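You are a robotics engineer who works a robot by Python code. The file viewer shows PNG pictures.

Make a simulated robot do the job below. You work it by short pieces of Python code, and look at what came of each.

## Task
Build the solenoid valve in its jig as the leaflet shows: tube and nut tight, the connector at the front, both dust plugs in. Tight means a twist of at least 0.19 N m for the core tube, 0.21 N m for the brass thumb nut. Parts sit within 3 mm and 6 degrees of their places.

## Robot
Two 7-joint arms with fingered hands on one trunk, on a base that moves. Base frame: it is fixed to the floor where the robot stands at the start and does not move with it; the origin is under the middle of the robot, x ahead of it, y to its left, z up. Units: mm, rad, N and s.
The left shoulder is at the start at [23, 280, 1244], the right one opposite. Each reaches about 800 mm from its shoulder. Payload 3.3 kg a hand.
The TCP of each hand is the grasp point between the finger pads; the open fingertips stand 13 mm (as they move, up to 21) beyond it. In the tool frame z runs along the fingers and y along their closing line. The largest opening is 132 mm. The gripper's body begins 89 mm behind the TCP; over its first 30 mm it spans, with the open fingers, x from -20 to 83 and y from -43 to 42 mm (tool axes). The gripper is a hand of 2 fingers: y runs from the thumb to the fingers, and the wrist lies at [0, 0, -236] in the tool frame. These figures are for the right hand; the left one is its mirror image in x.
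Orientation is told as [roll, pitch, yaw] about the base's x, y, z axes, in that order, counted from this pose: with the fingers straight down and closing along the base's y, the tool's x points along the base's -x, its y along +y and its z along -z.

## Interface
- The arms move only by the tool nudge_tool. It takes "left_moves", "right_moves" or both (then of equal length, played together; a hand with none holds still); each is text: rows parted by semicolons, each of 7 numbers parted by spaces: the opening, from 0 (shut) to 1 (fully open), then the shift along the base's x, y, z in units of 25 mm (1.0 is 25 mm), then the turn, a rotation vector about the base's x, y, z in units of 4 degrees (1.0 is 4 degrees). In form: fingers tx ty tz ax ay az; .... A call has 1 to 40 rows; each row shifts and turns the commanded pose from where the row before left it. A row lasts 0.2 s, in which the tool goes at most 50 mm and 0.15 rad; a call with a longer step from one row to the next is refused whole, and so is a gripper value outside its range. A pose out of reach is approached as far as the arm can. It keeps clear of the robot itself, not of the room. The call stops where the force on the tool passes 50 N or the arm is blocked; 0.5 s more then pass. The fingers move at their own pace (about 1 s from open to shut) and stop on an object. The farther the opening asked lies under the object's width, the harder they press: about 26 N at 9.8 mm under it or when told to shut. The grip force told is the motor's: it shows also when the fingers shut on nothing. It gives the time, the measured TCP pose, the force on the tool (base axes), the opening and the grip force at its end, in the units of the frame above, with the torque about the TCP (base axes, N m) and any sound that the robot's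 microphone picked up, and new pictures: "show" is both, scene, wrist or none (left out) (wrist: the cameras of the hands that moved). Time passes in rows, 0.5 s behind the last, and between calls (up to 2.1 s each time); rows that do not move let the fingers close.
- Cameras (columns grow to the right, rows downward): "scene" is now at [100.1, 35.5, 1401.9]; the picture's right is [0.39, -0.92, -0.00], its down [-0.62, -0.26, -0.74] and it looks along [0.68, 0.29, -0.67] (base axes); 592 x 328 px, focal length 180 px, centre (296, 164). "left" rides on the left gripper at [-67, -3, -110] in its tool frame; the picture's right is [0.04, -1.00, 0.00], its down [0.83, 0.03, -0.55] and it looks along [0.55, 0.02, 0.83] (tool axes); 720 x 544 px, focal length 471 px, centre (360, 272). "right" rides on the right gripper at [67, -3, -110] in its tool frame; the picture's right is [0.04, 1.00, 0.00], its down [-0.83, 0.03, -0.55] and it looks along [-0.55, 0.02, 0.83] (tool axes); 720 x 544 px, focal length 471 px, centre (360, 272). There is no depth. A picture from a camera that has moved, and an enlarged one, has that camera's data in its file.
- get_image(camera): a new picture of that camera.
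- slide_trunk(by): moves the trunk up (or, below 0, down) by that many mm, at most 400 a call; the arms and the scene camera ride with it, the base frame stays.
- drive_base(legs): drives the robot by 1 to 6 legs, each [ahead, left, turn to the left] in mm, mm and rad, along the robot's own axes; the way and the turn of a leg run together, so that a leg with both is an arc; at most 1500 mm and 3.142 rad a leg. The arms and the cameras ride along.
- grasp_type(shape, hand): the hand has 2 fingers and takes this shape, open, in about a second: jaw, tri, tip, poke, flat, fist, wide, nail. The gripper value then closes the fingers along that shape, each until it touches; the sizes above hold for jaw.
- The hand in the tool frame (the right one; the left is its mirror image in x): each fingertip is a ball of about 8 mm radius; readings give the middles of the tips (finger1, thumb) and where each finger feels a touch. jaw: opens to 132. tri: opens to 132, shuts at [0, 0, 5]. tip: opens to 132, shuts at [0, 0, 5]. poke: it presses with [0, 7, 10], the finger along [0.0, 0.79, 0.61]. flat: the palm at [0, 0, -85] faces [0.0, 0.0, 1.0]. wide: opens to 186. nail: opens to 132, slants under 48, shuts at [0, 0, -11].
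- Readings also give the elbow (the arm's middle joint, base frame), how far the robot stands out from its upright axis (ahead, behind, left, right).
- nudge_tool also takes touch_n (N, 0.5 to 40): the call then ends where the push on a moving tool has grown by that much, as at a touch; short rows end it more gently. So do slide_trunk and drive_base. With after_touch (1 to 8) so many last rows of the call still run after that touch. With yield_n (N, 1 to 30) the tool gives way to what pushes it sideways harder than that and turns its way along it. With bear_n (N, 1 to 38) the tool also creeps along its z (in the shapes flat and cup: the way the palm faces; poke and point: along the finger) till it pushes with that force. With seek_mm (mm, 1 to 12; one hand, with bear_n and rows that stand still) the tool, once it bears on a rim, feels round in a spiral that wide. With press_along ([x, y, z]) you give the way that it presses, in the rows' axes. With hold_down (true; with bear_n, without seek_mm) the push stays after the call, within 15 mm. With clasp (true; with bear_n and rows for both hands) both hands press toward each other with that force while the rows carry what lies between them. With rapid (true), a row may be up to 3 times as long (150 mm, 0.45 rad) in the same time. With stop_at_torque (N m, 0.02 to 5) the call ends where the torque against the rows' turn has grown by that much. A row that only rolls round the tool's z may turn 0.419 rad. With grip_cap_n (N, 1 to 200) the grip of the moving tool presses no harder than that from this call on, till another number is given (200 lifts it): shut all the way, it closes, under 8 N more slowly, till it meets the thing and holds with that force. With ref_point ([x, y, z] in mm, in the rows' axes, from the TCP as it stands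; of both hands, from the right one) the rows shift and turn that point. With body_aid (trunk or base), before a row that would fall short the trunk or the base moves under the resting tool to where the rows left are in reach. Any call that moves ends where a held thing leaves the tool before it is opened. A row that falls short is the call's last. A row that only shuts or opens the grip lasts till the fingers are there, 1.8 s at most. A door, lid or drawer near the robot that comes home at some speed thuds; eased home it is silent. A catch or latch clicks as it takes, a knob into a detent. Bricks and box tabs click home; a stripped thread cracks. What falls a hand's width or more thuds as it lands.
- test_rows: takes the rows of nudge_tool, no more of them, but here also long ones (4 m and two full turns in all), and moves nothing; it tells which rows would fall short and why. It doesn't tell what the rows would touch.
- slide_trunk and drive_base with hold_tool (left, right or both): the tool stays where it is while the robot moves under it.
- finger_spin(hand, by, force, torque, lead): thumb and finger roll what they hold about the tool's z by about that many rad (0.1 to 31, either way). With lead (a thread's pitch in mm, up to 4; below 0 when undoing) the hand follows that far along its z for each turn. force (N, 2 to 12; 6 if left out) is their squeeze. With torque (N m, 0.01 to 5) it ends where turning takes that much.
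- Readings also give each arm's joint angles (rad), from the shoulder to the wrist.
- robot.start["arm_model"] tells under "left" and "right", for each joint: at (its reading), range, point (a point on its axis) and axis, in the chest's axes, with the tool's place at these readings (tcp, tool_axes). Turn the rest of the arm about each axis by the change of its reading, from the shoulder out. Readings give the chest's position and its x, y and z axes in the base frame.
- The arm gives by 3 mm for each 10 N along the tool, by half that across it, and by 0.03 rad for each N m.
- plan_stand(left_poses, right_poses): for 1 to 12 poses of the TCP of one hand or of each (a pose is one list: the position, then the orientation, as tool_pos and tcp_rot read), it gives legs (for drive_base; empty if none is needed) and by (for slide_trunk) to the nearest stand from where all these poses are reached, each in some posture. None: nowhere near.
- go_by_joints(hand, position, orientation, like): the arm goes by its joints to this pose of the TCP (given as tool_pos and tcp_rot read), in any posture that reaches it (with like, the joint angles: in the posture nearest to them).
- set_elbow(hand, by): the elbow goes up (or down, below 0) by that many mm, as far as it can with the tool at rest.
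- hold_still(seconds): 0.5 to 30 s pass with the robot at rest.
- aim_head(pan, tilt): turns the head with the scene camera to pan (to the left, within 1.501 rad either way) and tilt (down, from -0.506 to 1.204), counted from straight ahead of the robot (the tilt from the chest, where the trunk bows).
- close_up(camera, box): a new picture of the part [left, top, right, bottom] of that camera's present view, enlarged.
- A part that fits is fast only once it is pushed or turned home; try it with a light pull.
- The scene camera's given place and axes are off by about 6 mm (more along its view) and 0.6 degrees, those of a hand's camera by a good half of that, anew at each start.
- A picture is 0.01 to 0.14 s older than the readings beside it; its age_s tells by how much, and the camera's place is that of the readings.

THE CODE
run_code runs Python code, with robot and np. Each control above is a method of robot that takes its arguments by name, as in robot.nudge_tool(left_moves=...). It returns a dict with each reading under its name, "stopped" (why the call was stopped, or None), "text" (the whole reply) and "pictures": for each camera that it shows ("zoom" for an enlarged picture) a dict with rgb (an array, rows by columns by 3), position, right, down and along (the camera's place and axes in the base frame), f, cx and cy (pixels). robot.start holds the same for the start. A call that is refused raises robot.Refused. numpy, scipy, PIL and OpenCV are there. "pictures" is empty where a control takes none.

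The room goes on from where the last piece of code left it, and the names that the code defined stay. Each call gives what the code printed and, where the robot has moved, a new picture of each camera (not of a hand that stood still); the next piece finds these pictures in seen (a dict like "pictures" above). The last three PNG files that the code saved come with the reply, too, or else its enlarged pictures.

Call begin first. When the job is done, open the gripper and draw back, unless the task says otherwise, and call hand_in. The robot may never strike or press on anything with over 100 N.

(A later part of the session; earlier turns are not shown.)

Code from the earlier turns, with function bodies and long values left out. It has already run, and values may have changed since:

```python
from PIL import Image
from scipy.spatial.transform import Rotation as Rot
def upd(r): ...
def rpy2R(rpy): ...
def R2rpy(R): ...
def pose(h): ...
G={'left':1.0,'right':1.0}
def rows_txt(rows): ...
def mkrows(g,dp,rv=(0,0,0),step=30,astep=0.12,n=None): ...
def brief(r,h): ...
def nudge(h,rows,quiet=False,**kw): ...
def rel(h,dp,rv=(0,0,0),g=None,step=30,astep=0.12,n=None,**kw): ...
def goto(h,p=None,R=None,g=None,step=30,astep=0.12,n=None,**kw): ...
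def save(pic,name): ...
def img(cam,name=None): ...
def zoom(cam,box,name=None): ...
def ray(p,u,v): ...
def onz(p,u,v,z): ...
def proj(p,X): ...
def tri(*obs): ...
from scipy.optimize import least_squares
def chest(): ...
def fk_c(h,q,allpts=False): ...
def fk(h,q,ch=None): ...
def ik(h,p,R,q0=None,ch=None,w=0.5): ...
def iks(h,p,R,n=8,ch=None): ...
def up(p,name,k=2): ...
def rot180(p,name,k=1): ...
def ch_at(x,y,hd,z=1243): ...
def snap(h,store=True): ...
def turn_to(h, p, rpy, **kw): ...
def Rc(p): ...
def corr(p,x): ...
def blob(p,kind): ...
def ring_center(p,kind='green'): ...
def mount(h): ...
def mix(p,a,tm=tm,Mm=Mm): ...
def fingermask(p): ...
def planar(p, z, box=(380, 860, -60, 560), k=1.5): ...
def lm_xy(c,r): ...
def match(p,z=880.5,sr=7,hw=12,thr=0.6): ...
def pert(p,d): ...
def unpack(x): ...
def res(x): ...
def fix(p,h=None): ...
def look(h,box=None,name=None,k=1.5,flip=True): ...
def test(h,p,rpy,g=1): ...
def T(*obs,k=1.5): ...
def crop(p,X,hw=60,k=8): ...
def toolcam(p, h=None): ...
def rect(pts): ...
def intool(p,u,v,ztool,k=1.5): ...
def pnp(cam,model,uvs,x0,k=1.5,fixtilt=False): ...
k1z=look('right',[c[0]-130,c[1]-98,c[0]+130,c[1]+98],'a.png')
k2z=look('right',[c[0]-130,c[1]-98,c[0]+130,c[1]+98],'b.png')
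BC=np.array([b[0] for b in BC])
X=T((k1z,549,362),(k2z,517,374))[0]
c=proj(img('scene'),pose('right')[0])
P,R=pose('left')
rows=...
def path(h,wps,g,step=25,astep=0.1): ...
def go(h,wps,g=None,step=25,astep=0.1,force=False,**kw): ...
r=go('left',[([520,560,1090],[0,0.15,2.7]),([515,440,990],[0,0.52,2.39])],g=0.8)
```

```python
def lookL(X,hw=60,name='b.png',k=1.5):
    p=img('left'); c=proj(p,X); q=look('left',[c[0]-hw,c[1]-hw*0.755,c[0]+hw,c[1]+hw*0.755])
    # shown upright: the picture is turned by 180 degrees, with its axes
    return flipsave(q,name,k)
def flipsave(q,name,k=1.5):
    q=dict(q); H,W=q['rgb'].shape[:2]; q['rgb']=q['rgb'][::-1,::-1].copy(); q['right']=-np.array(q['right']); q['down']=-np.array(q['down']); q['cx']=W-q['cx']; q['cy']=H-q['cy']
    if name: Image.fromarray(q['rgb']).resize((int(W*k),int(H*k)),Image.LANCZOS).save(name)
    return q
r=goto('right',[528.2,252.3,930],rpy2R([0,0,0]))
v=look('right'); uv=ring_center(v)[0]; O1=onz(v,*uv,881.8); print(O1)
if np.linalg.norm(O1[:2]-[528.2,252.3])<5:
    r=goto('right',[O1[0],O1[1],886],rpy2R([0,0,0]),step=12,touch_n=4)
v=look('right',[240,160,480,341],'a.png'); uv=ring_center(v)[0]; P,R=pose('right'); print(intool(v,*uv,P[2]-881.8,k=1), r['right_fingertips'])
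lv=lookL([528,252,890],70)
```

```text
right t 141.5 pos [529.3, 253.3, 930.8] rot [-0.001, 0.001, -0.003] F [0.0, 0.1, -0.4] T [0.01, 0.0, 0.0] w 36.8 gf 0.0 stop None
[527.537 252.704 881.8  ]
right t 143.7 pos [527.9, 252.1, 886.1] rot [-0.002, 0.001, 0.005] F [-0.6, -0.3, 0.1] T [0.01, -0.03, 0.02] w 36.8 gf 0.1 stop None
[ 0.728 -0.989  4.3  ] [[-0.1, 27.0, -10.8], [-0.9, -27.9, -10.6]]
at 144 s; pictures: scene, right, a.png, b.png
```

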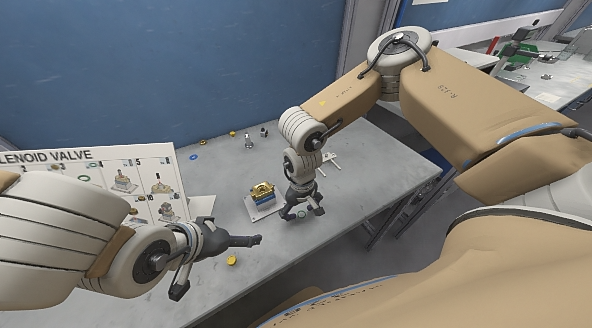

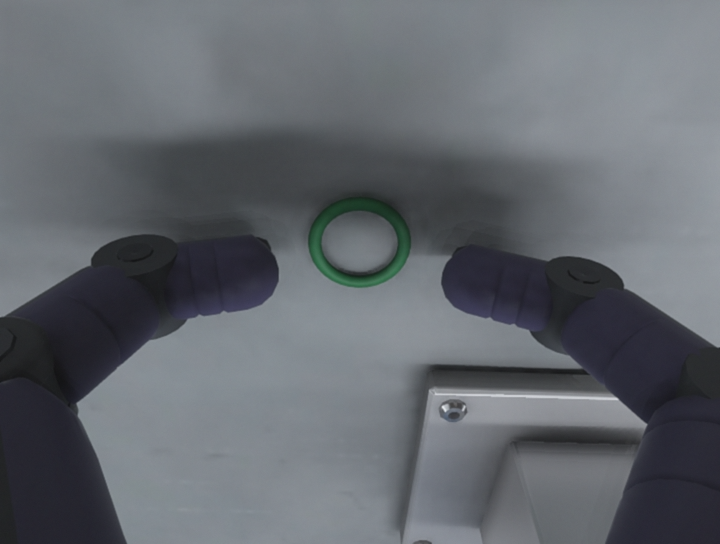

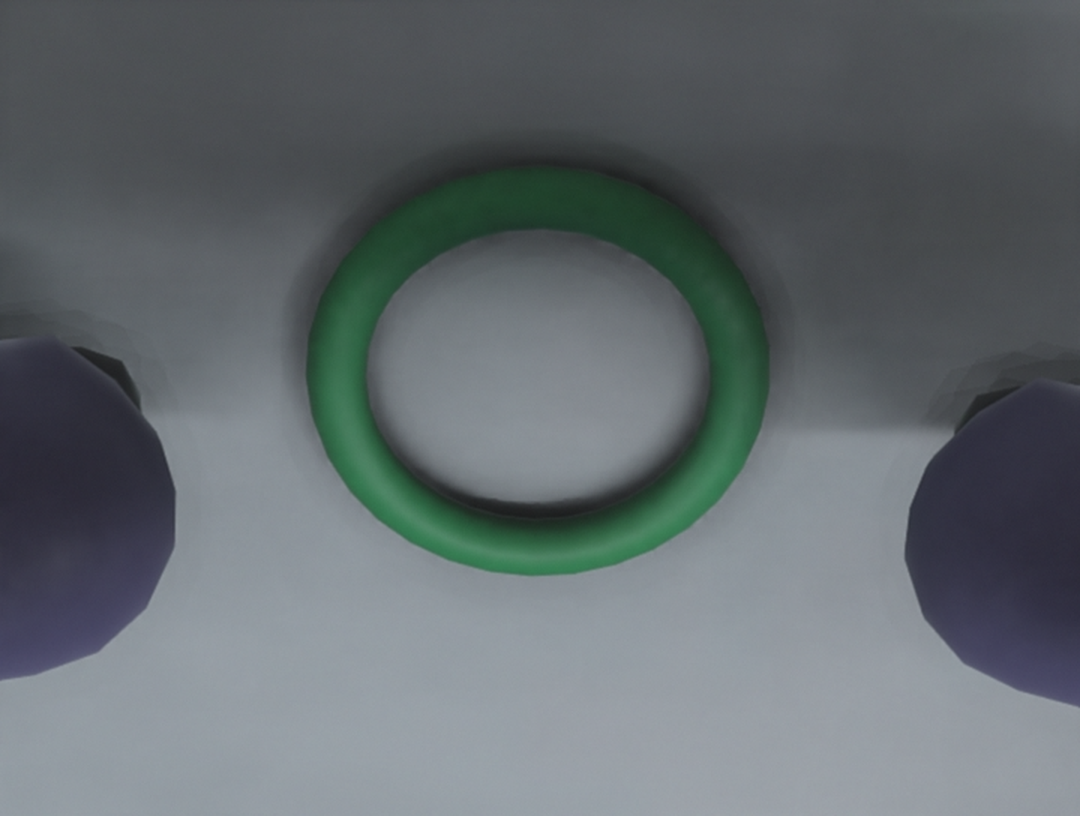

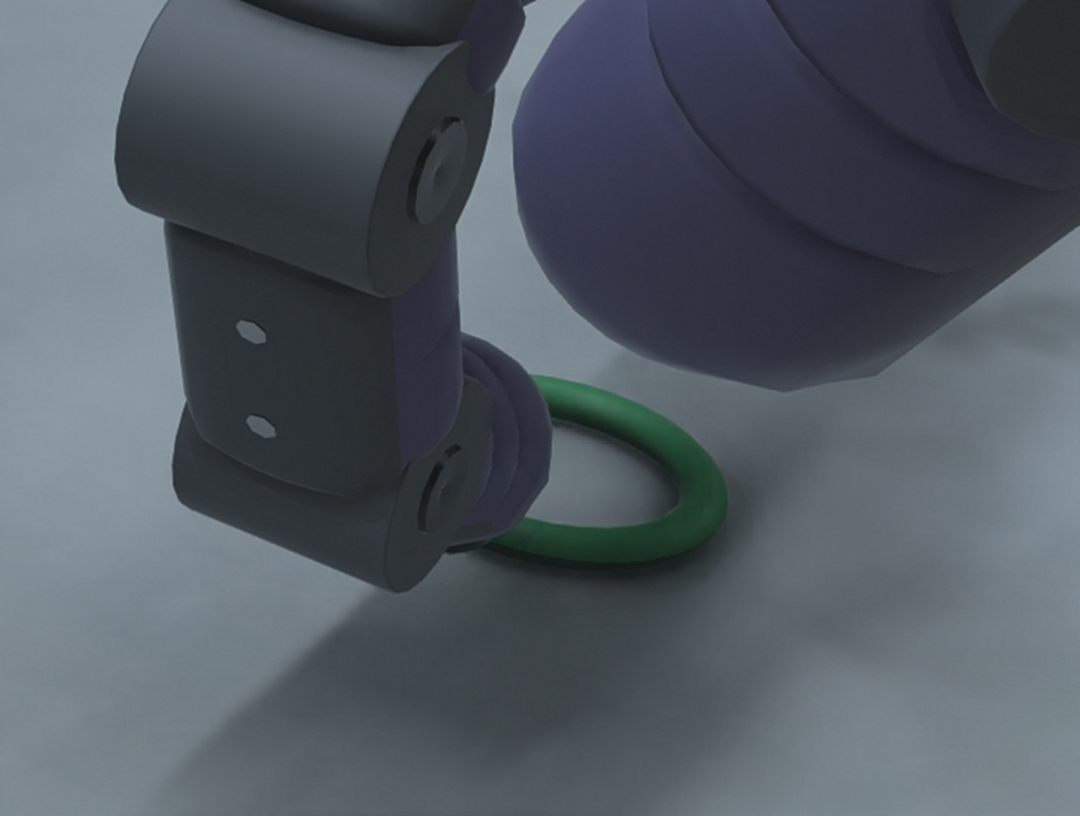

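```python
tipmid=intool(v,540.5,527.5,-11); ringt=intool(v,*uv,P[2]-881.8,k=1); print(tipmid,ringt)
d=R@np.r_[(ringt-tipmid)[:2],0]*0.7; print(d)
r=rel('right',[d[0],d[1],-3])
r=nudge('right',[[G['right'],0,0,0,0,0,0]]*8,bear_n=3); print(r.get('right_touch'),r['right_fingertips'],r.get('right_mean force'))
v=look('right',[240,160,480,341],'a.png')
```

```text
[ -0.185  -0.762 -11.   ] [ 0.728 -0.989  4.3  ]
[-0.638 -0.162  0.001]
right t 144.3 pos [528.7, 252.1, 884.0] rot [-0.002, 0.001, 0.005] F [0.5, -1.0, -0.8] T [-0.03, -0.02, -0.01] w 36.8 gf 0.1 stop None
right t 146.1 pos [527.6, 253.2, 876.7] rot [0.0, 0.0, 0.005] F [0.4, -0.3, 0.7] T [0.01, 0.01, 0.01] w 37.4 gf 0.1 stop None
[[-0.4, 21.4, -3.6], [0.2, -27.7, -2.8]] [[-0.1, 27.0, -10.8], [-0.9, -27.9, -10.6]] [0.19, -0.15, 0.17]
at 146 s; pictures: scene, right, a.png
```

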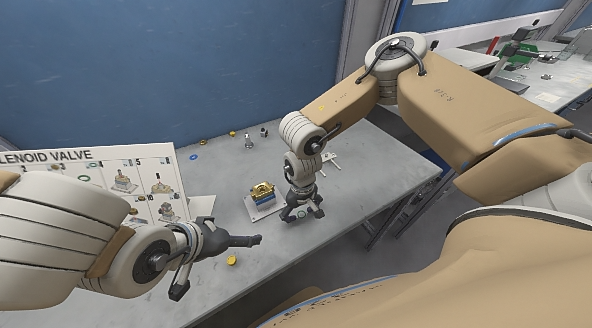

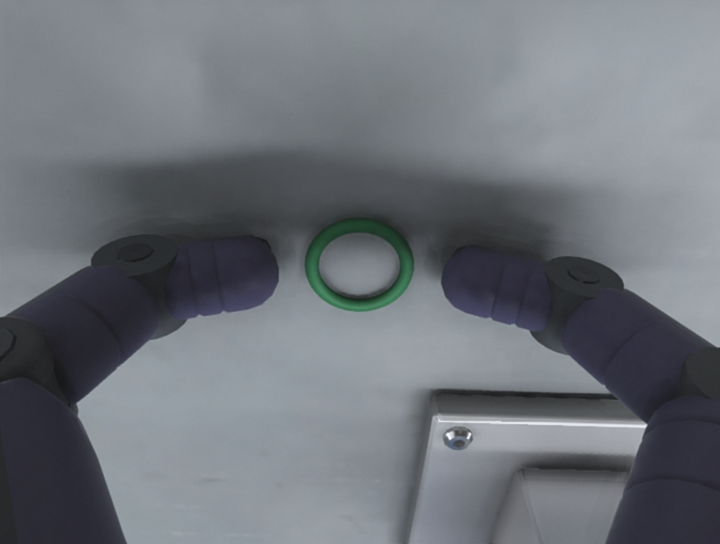

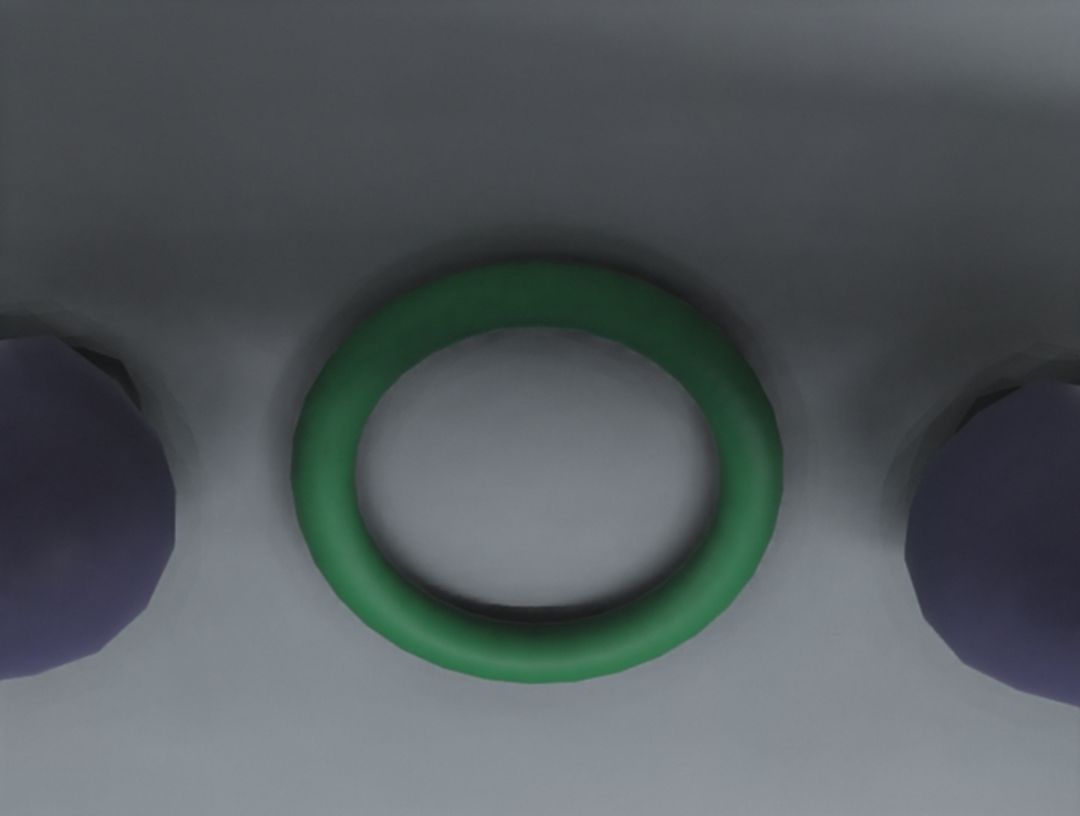

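```python
uv=ring_center(v)[0]; print(intool(v,*uv,-5,k=1))
r=nudge('right',[[G['right'],0,0,0,0,0,0]]*4+[[0,0,0,0,0,0,0]]*8,bear_n=3,grip_cap_n=5); print(r.get('right_touch'),r['right_fingertips'],r.get('right_mean force'))
v=look('right',[240,160,480,341],'a.png')
r=rel('right',[0,0,24],step=8); print(r.get('right_touch'),r['right_fingertips'])
v=look('right',[240,160,480,341],'b.png')
lv=lookL([528,252,905],70,'c.png')
```

```text
[-0.526 -0.946 -5.   ]
right t 148.9 pos [527.2, 253.1, 876.5] rot [-0.002, 0.0, 0.005] F [-0.1, 0.0, 2.1] T [-0.01, 0.02, 0.04] w 22.6 gf 5.1 stop None
[[-0.5, 12.1, -5.9], [-0.5, -14.8, -7.0]] [[-0.3, 17.1, -12.1], [-0.2, -21.1, -12.0]] [-0.15, 0.18, 2.97]
right t 150.0 pos [527.5, 251.9, 899.7] rot [-0.002, 0.0, 0.005] F [0.3, -1.0, -0.8] T [0.01, 0.0, 0.0] w 21.6 gf 4.8 stop None
[[-2.0, 11.5, -4.5], [0.6, -15.7, -4.0]] [[-0.5, 17.2, -11.8], [-0.2, -21.1, -12.0]]
at 150 s; pictures: scene, right, a.png, b.png, c.png
```

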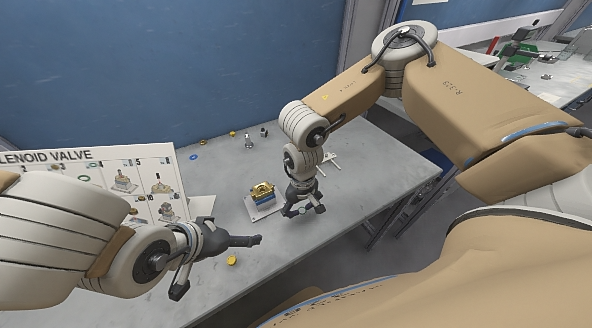

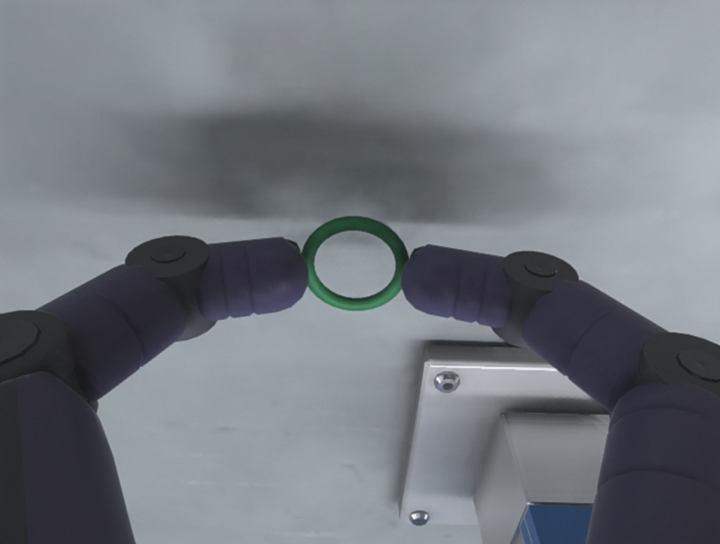

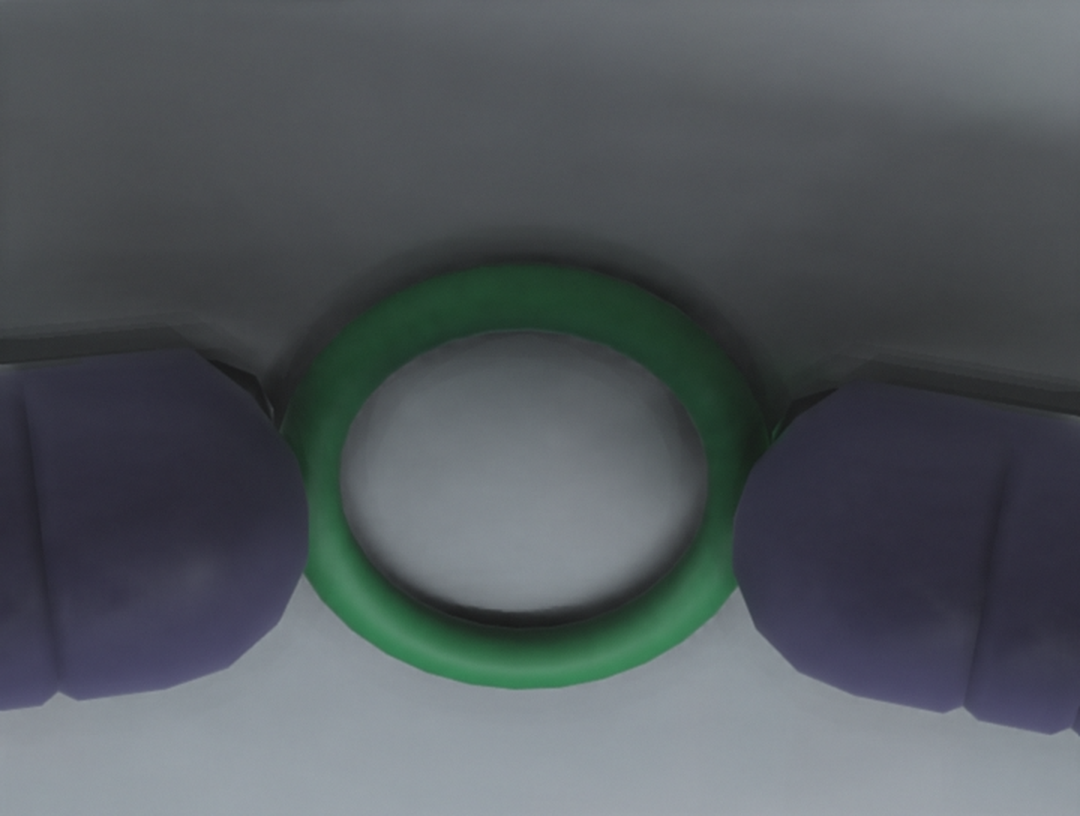

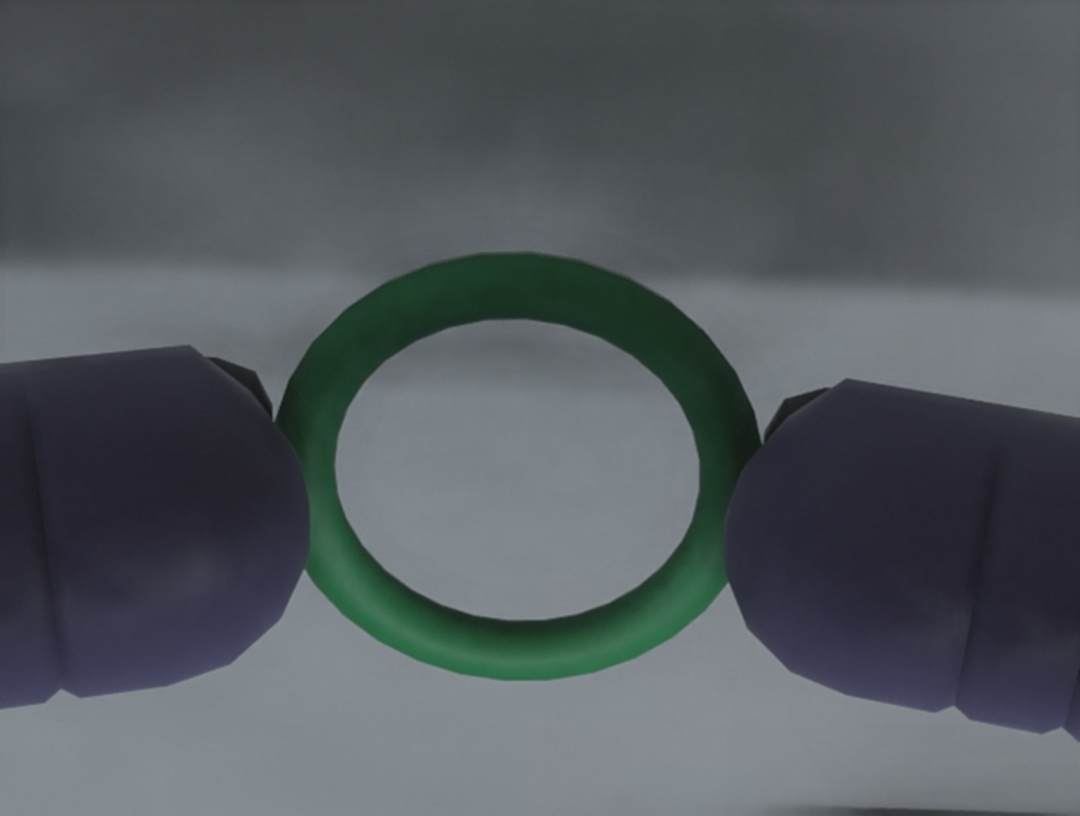

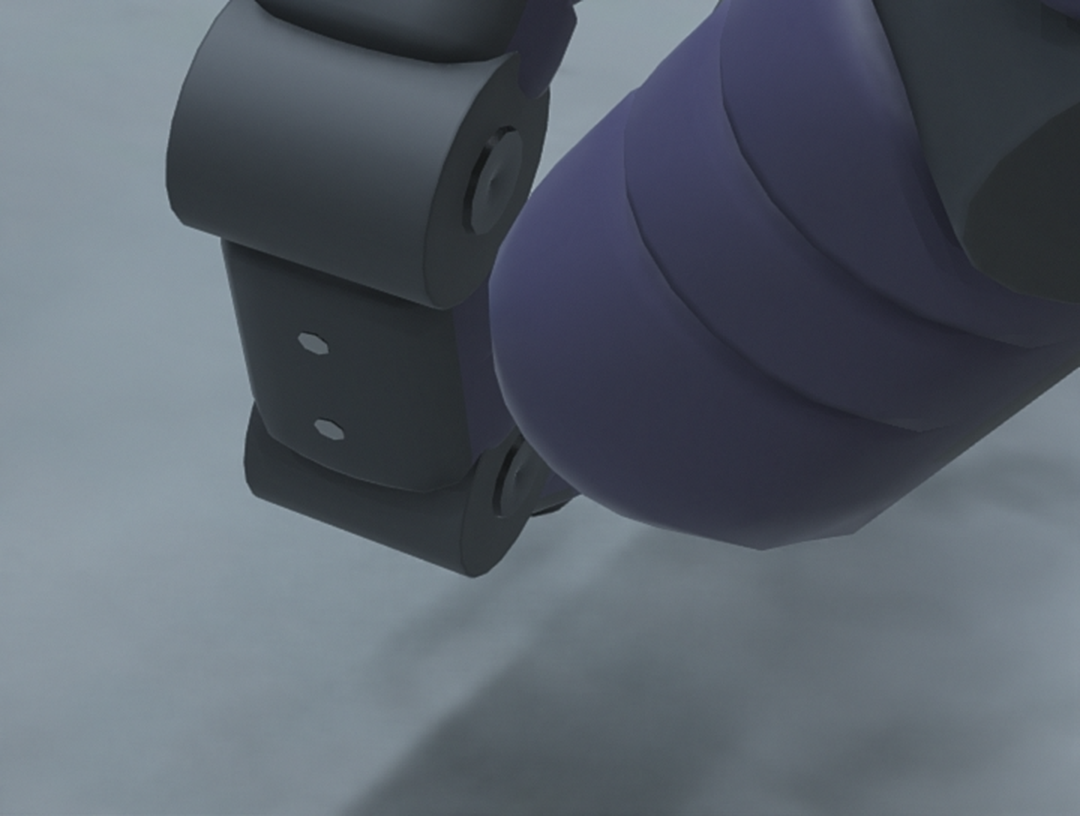

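```python
r=rel('right',[0,0,85],step=12)
r=goto('right',[623.0,338.5,980],rpy2R([0,0,0]),step=12)
r=rel('right',[0,0,-21],step=6,touch_n=2)
v=look('right',[240,160,480,341],'a.png')
lv=lookL([623,337,960],62,'b.png')
```

```text
right t 152.1 pos [528.0, 253.5, 985.8] rot [0.0, 0.0, 0.005] F [0.5, 0.5, 0.9] T [0.01, 0.01, -0.01] w 21.6 gf 5.2 stop None
right t 155.2 pos [622.6, 337.9, 979.6] rot [0.001, -0.001, -0.004] F [0.3, -0.2, 0.2] T [0.01, 0.02, 0.0] w 21.6 gf 5.2 stop None
right t 156.4 pos [621.9, 338.5, 957.3] rot [0.001, 0.001, -0.002] F [0.3, 0.0, 0.4] T [0.01, 0.03, -0.01] w 21.6 gf 4.6 stop None
at 156 s; pictures: scene, right, a.png, b.png
```

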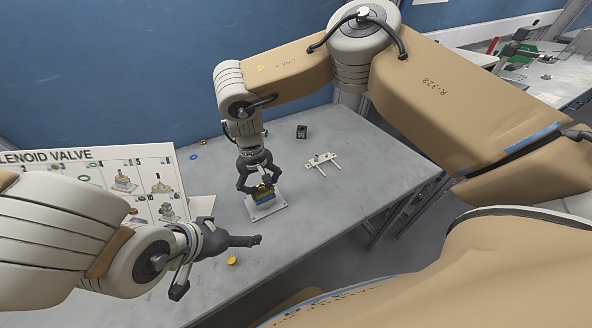

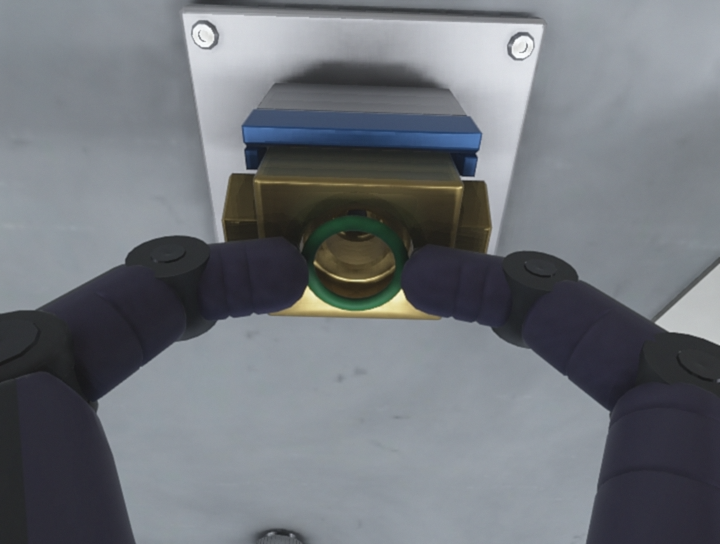

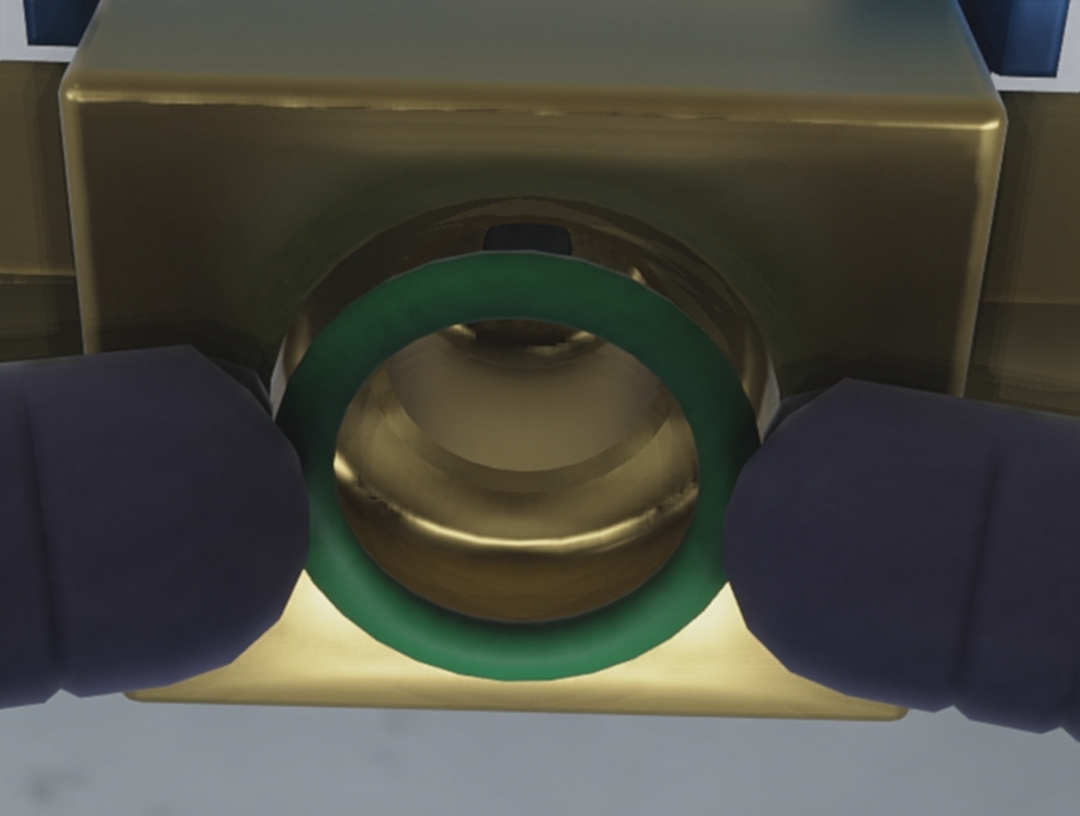

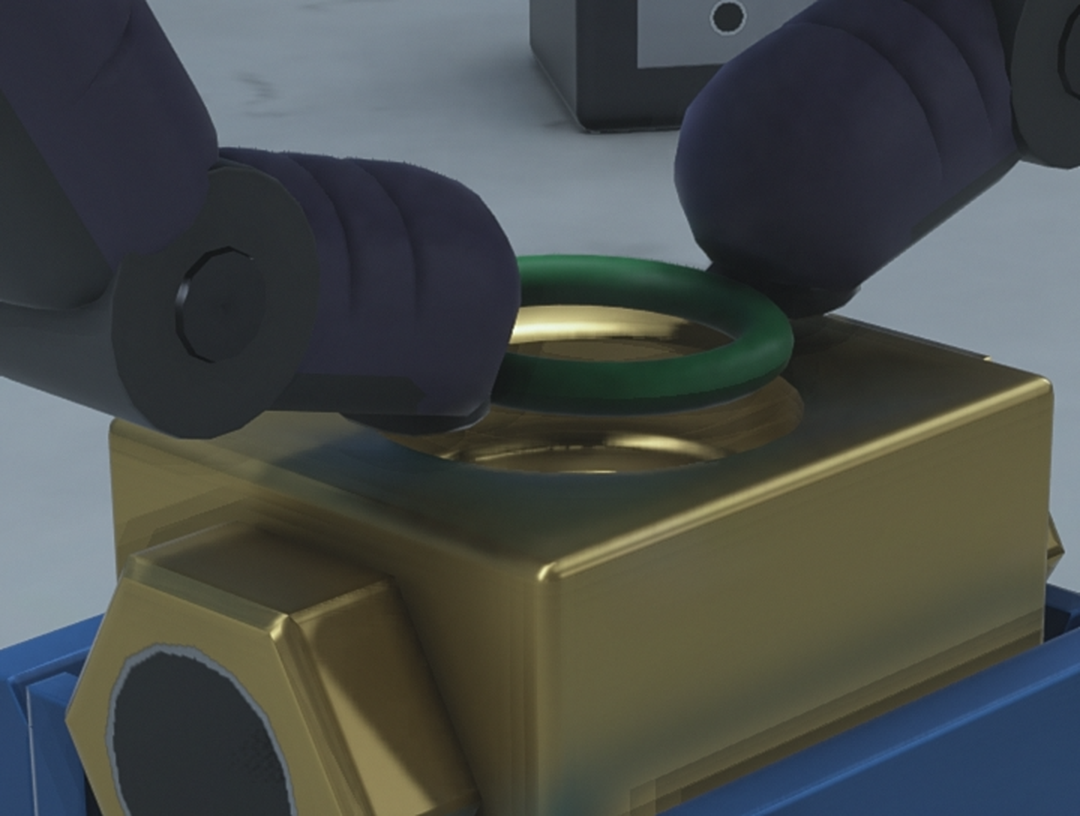

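```python
tc=toolcam(v)
bm2=[[21,-25,0],[21,25,0],[-21,25,0],[-21,-25,0]]
x,e=pnp(tc,bm2,[(58,82),(1009,113),(905,722),(124,700)],np.zeros(6),fixtilt=True); print(x,e)
def circle_fit(cam,uvs,rad,x0,k=1.5):
    # a level circle (normal along the frame's z) through the picture points
    def f(x): return np.array([np.linalg.norm(onz(cam,u/k,w/k,x[2])[:2]-x[:2])-rad for u,w in uvs])
    s=least_squares(f,x0); return s.x,np.abs(s.fun).max()
print(circle_fit(tc,[(520,284),(520,650),(306,455),(730,470)],12.1,[0,0,-5]))
print([intool(v,u,w,x[2]) for u,w in [(525,198),(272,395),(779,410)]])
```

```text
[-0.616 -1.714 -0.671 -0.     0.001 -0.011] 2.299253841005985
(array([-0.505, -2.042, -5.604]), np.float64(0.15854163729146364))
[array([14.429, -2.276, -0.671]), array([  1.327, -16.366,  -0.671]), array([ 1.653, 12.959, -0.671])]
at 156 s; pictures: none, as the robot has not moved
```

```python
r=rel('right',[0,0.3,-2.4],n=4,touch_n=1.5); print(r.get('right_touch'))
v=look('right',[240,160,480,341],'a.png')
lv=lookL([623,337,960],62,'b.png')
```

```text
right t 157.5 pos [622.7, 337.2, 956.0] rot [0.001, 0.001, -0.002] F [-0.2, -0.9, -0.6] T [-0.03, 0.03, 0.01] w 21.6 gf 4.8 stop None
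[[-2.2, 11.7, -4.4], [0.1, -15.0, -4.4]]
at 158 s; pictures: scene, a.png, b.png
```

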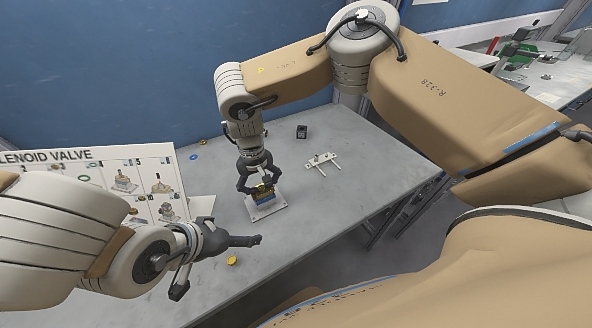

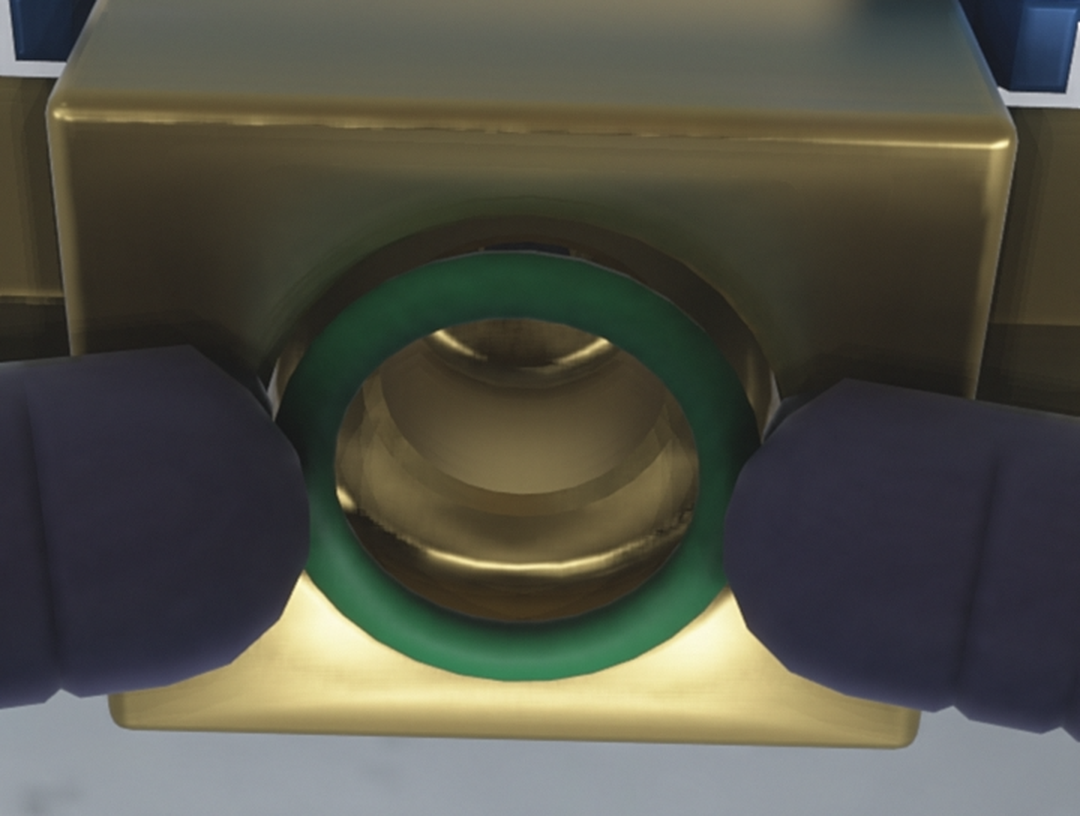

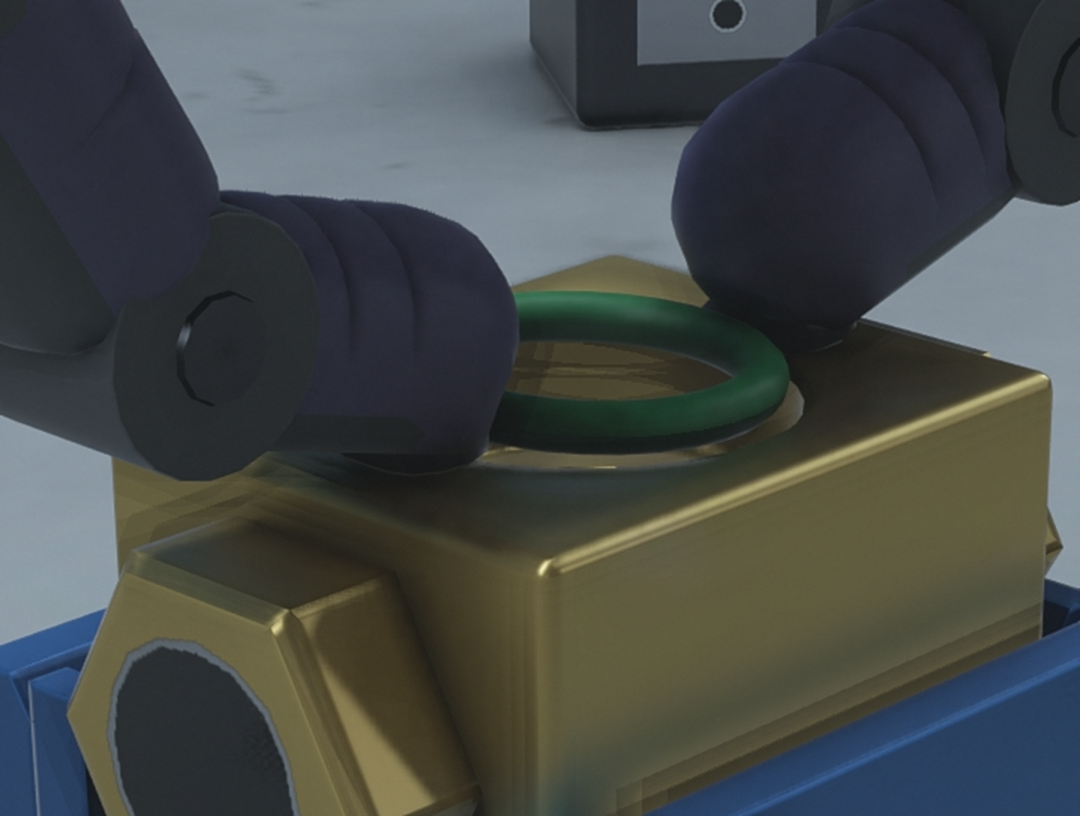

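```python
r=nudge('right',[[30/132,0,0,0,0,0,0]]*3)
v=look('right',[240,160,480,341],'a.png')
r=rel('right',[0,0,30],step=10)
r=rel('right',[25,0,15],[0,0.2,0],g=45/132)
v=look('right'); c=proj(v,[623.4,336.8,950]); v=look('right',[c[0]-90,c[1]-68,c[0]+90,c[1]+68],'b.png')
```

```text
right t 158.8 pos [622.8, 336.9, 955.8] rot [0.001, -0.001, -0.002] F [0.4, -1.1, -0.1] T [-0.01, -0.03, -0.01] w 28.5 gf 0.0 stop None
right t 159.8 pos [622.6, 337.9, 986.2] rot [0.002, -0.001, -0.002] F [0.1, 0.0, -0.5] T [0.01, 0.0, 0.03] w 30.6 gf 0.1 stop None
right t 160.8 pos [648.1, 338.5, 1002.4] rot [-0.001, 0.201, 0.001] F [-0.2, 0.0, 0.0] T [-0.01, 0.04, -0.01] w 42.3 gf 0.0 stop None
at 161 s; pictures: scene, right, a.png, b.png
```

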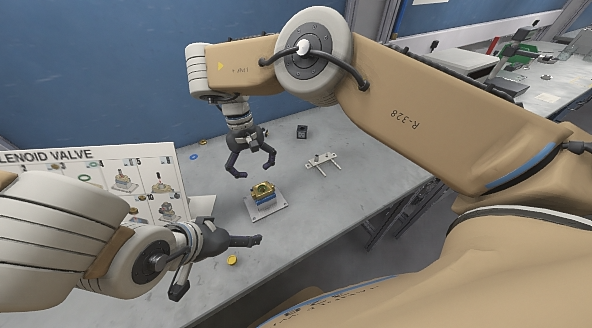

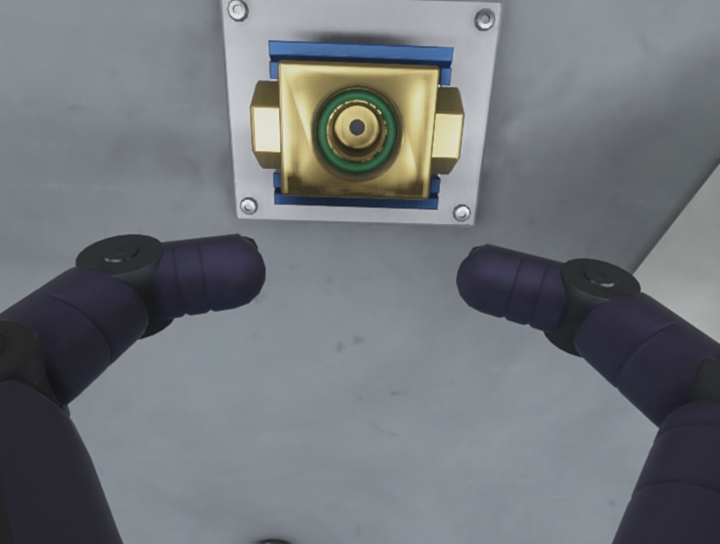

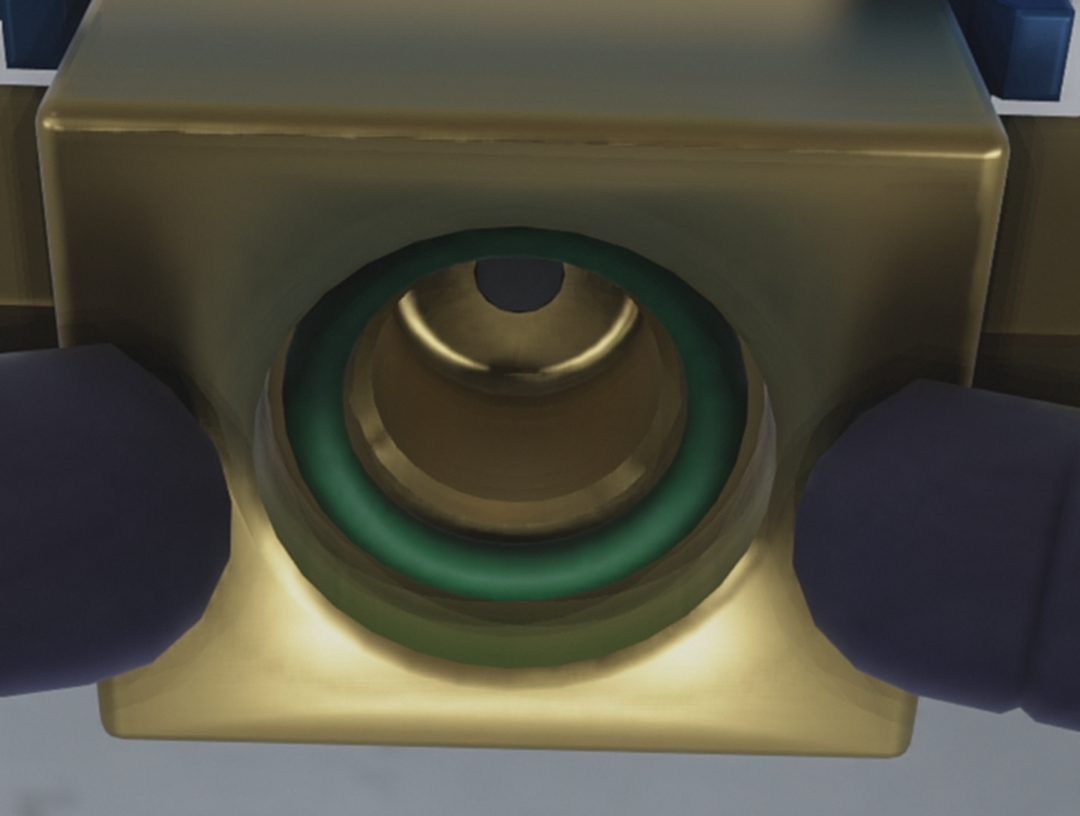

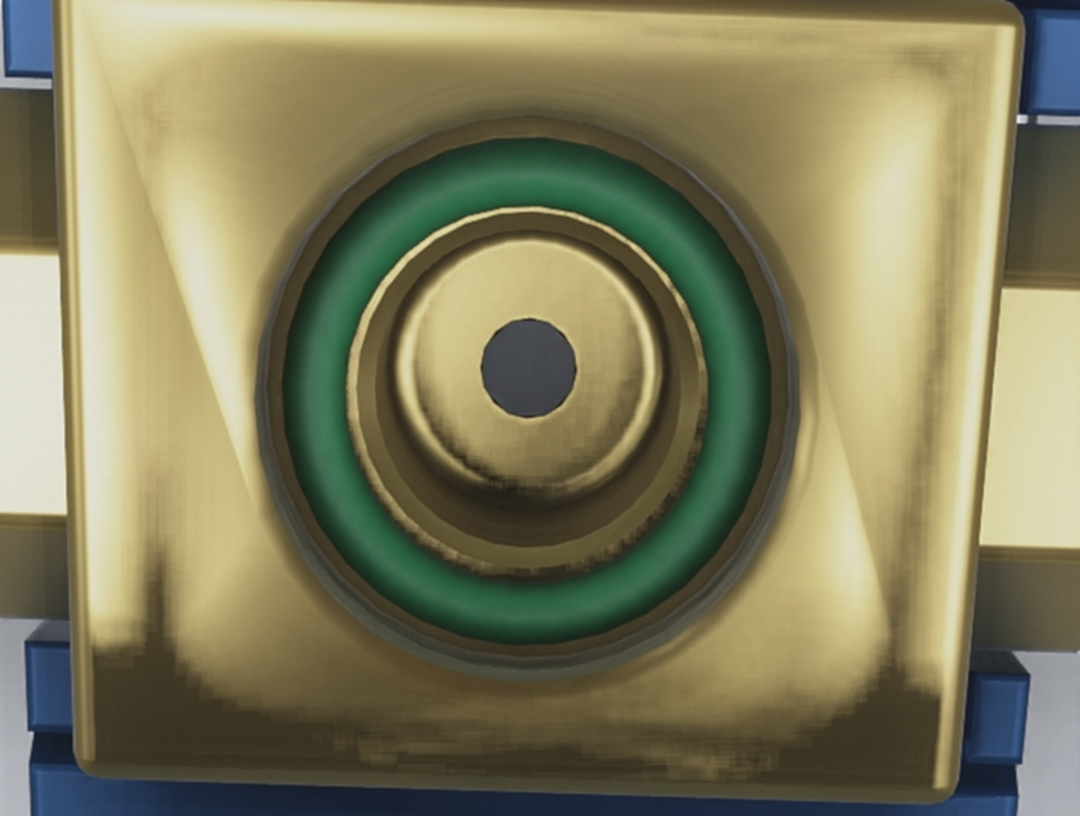

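```python
r=goto('right',[650,75,1000],rpy2R([0,0,0]),g=0.6)
r=upd(robot.grasp_type(shape='tip',hand='right')); G['right']=1
r=nudge('right',[[0.6,0,0,0,0,0,0]]*2)
p1=look('right'); c=proj(p1,[697,68,905]); p1z=look('right',[c[0]-130,c[1]-98,c[0]+130,c[1]+98],'a.png')
r=goto('right',[700,0,1000],rpy2R([0,-0.1,1.57]))
p2=look('right'); c=proj(p2,[697,68,905]); p2z=look('right',[c[0]-130,c[1]-98,c[0]+130,c[1]+98],'b.png')
lv=lookL([697,68,905],55,'c.png')
```

```text
right t 163.6 pos [649.0, 73.6, 997.1] rot [0.002, 0.0, -0.005] F [-0.5, 0.7, 0.5] T [0.01, 0.01, 0.0] w 78.4 gf 0.1 stop None
right t 166.3 pos [649.0, 73.7, 997.1] rot [0.002, 0.0, -0.005] F [-0.1, 0.5, 0.3] T [-0.02, 0.0, -0.01] w 80.3 gf 0.0 stop None
right t 170.3 pos [700.6, -0.3, 1000.3] rot [-0.003, -0.098, 1.574] F [-1.0, 0.2, 0.1] T [0.01, -0.03, 0.04] w 81.1 gf 0.0 stop None
at 170 s; pictures: scene, right, a.png, b.png, c.png
```

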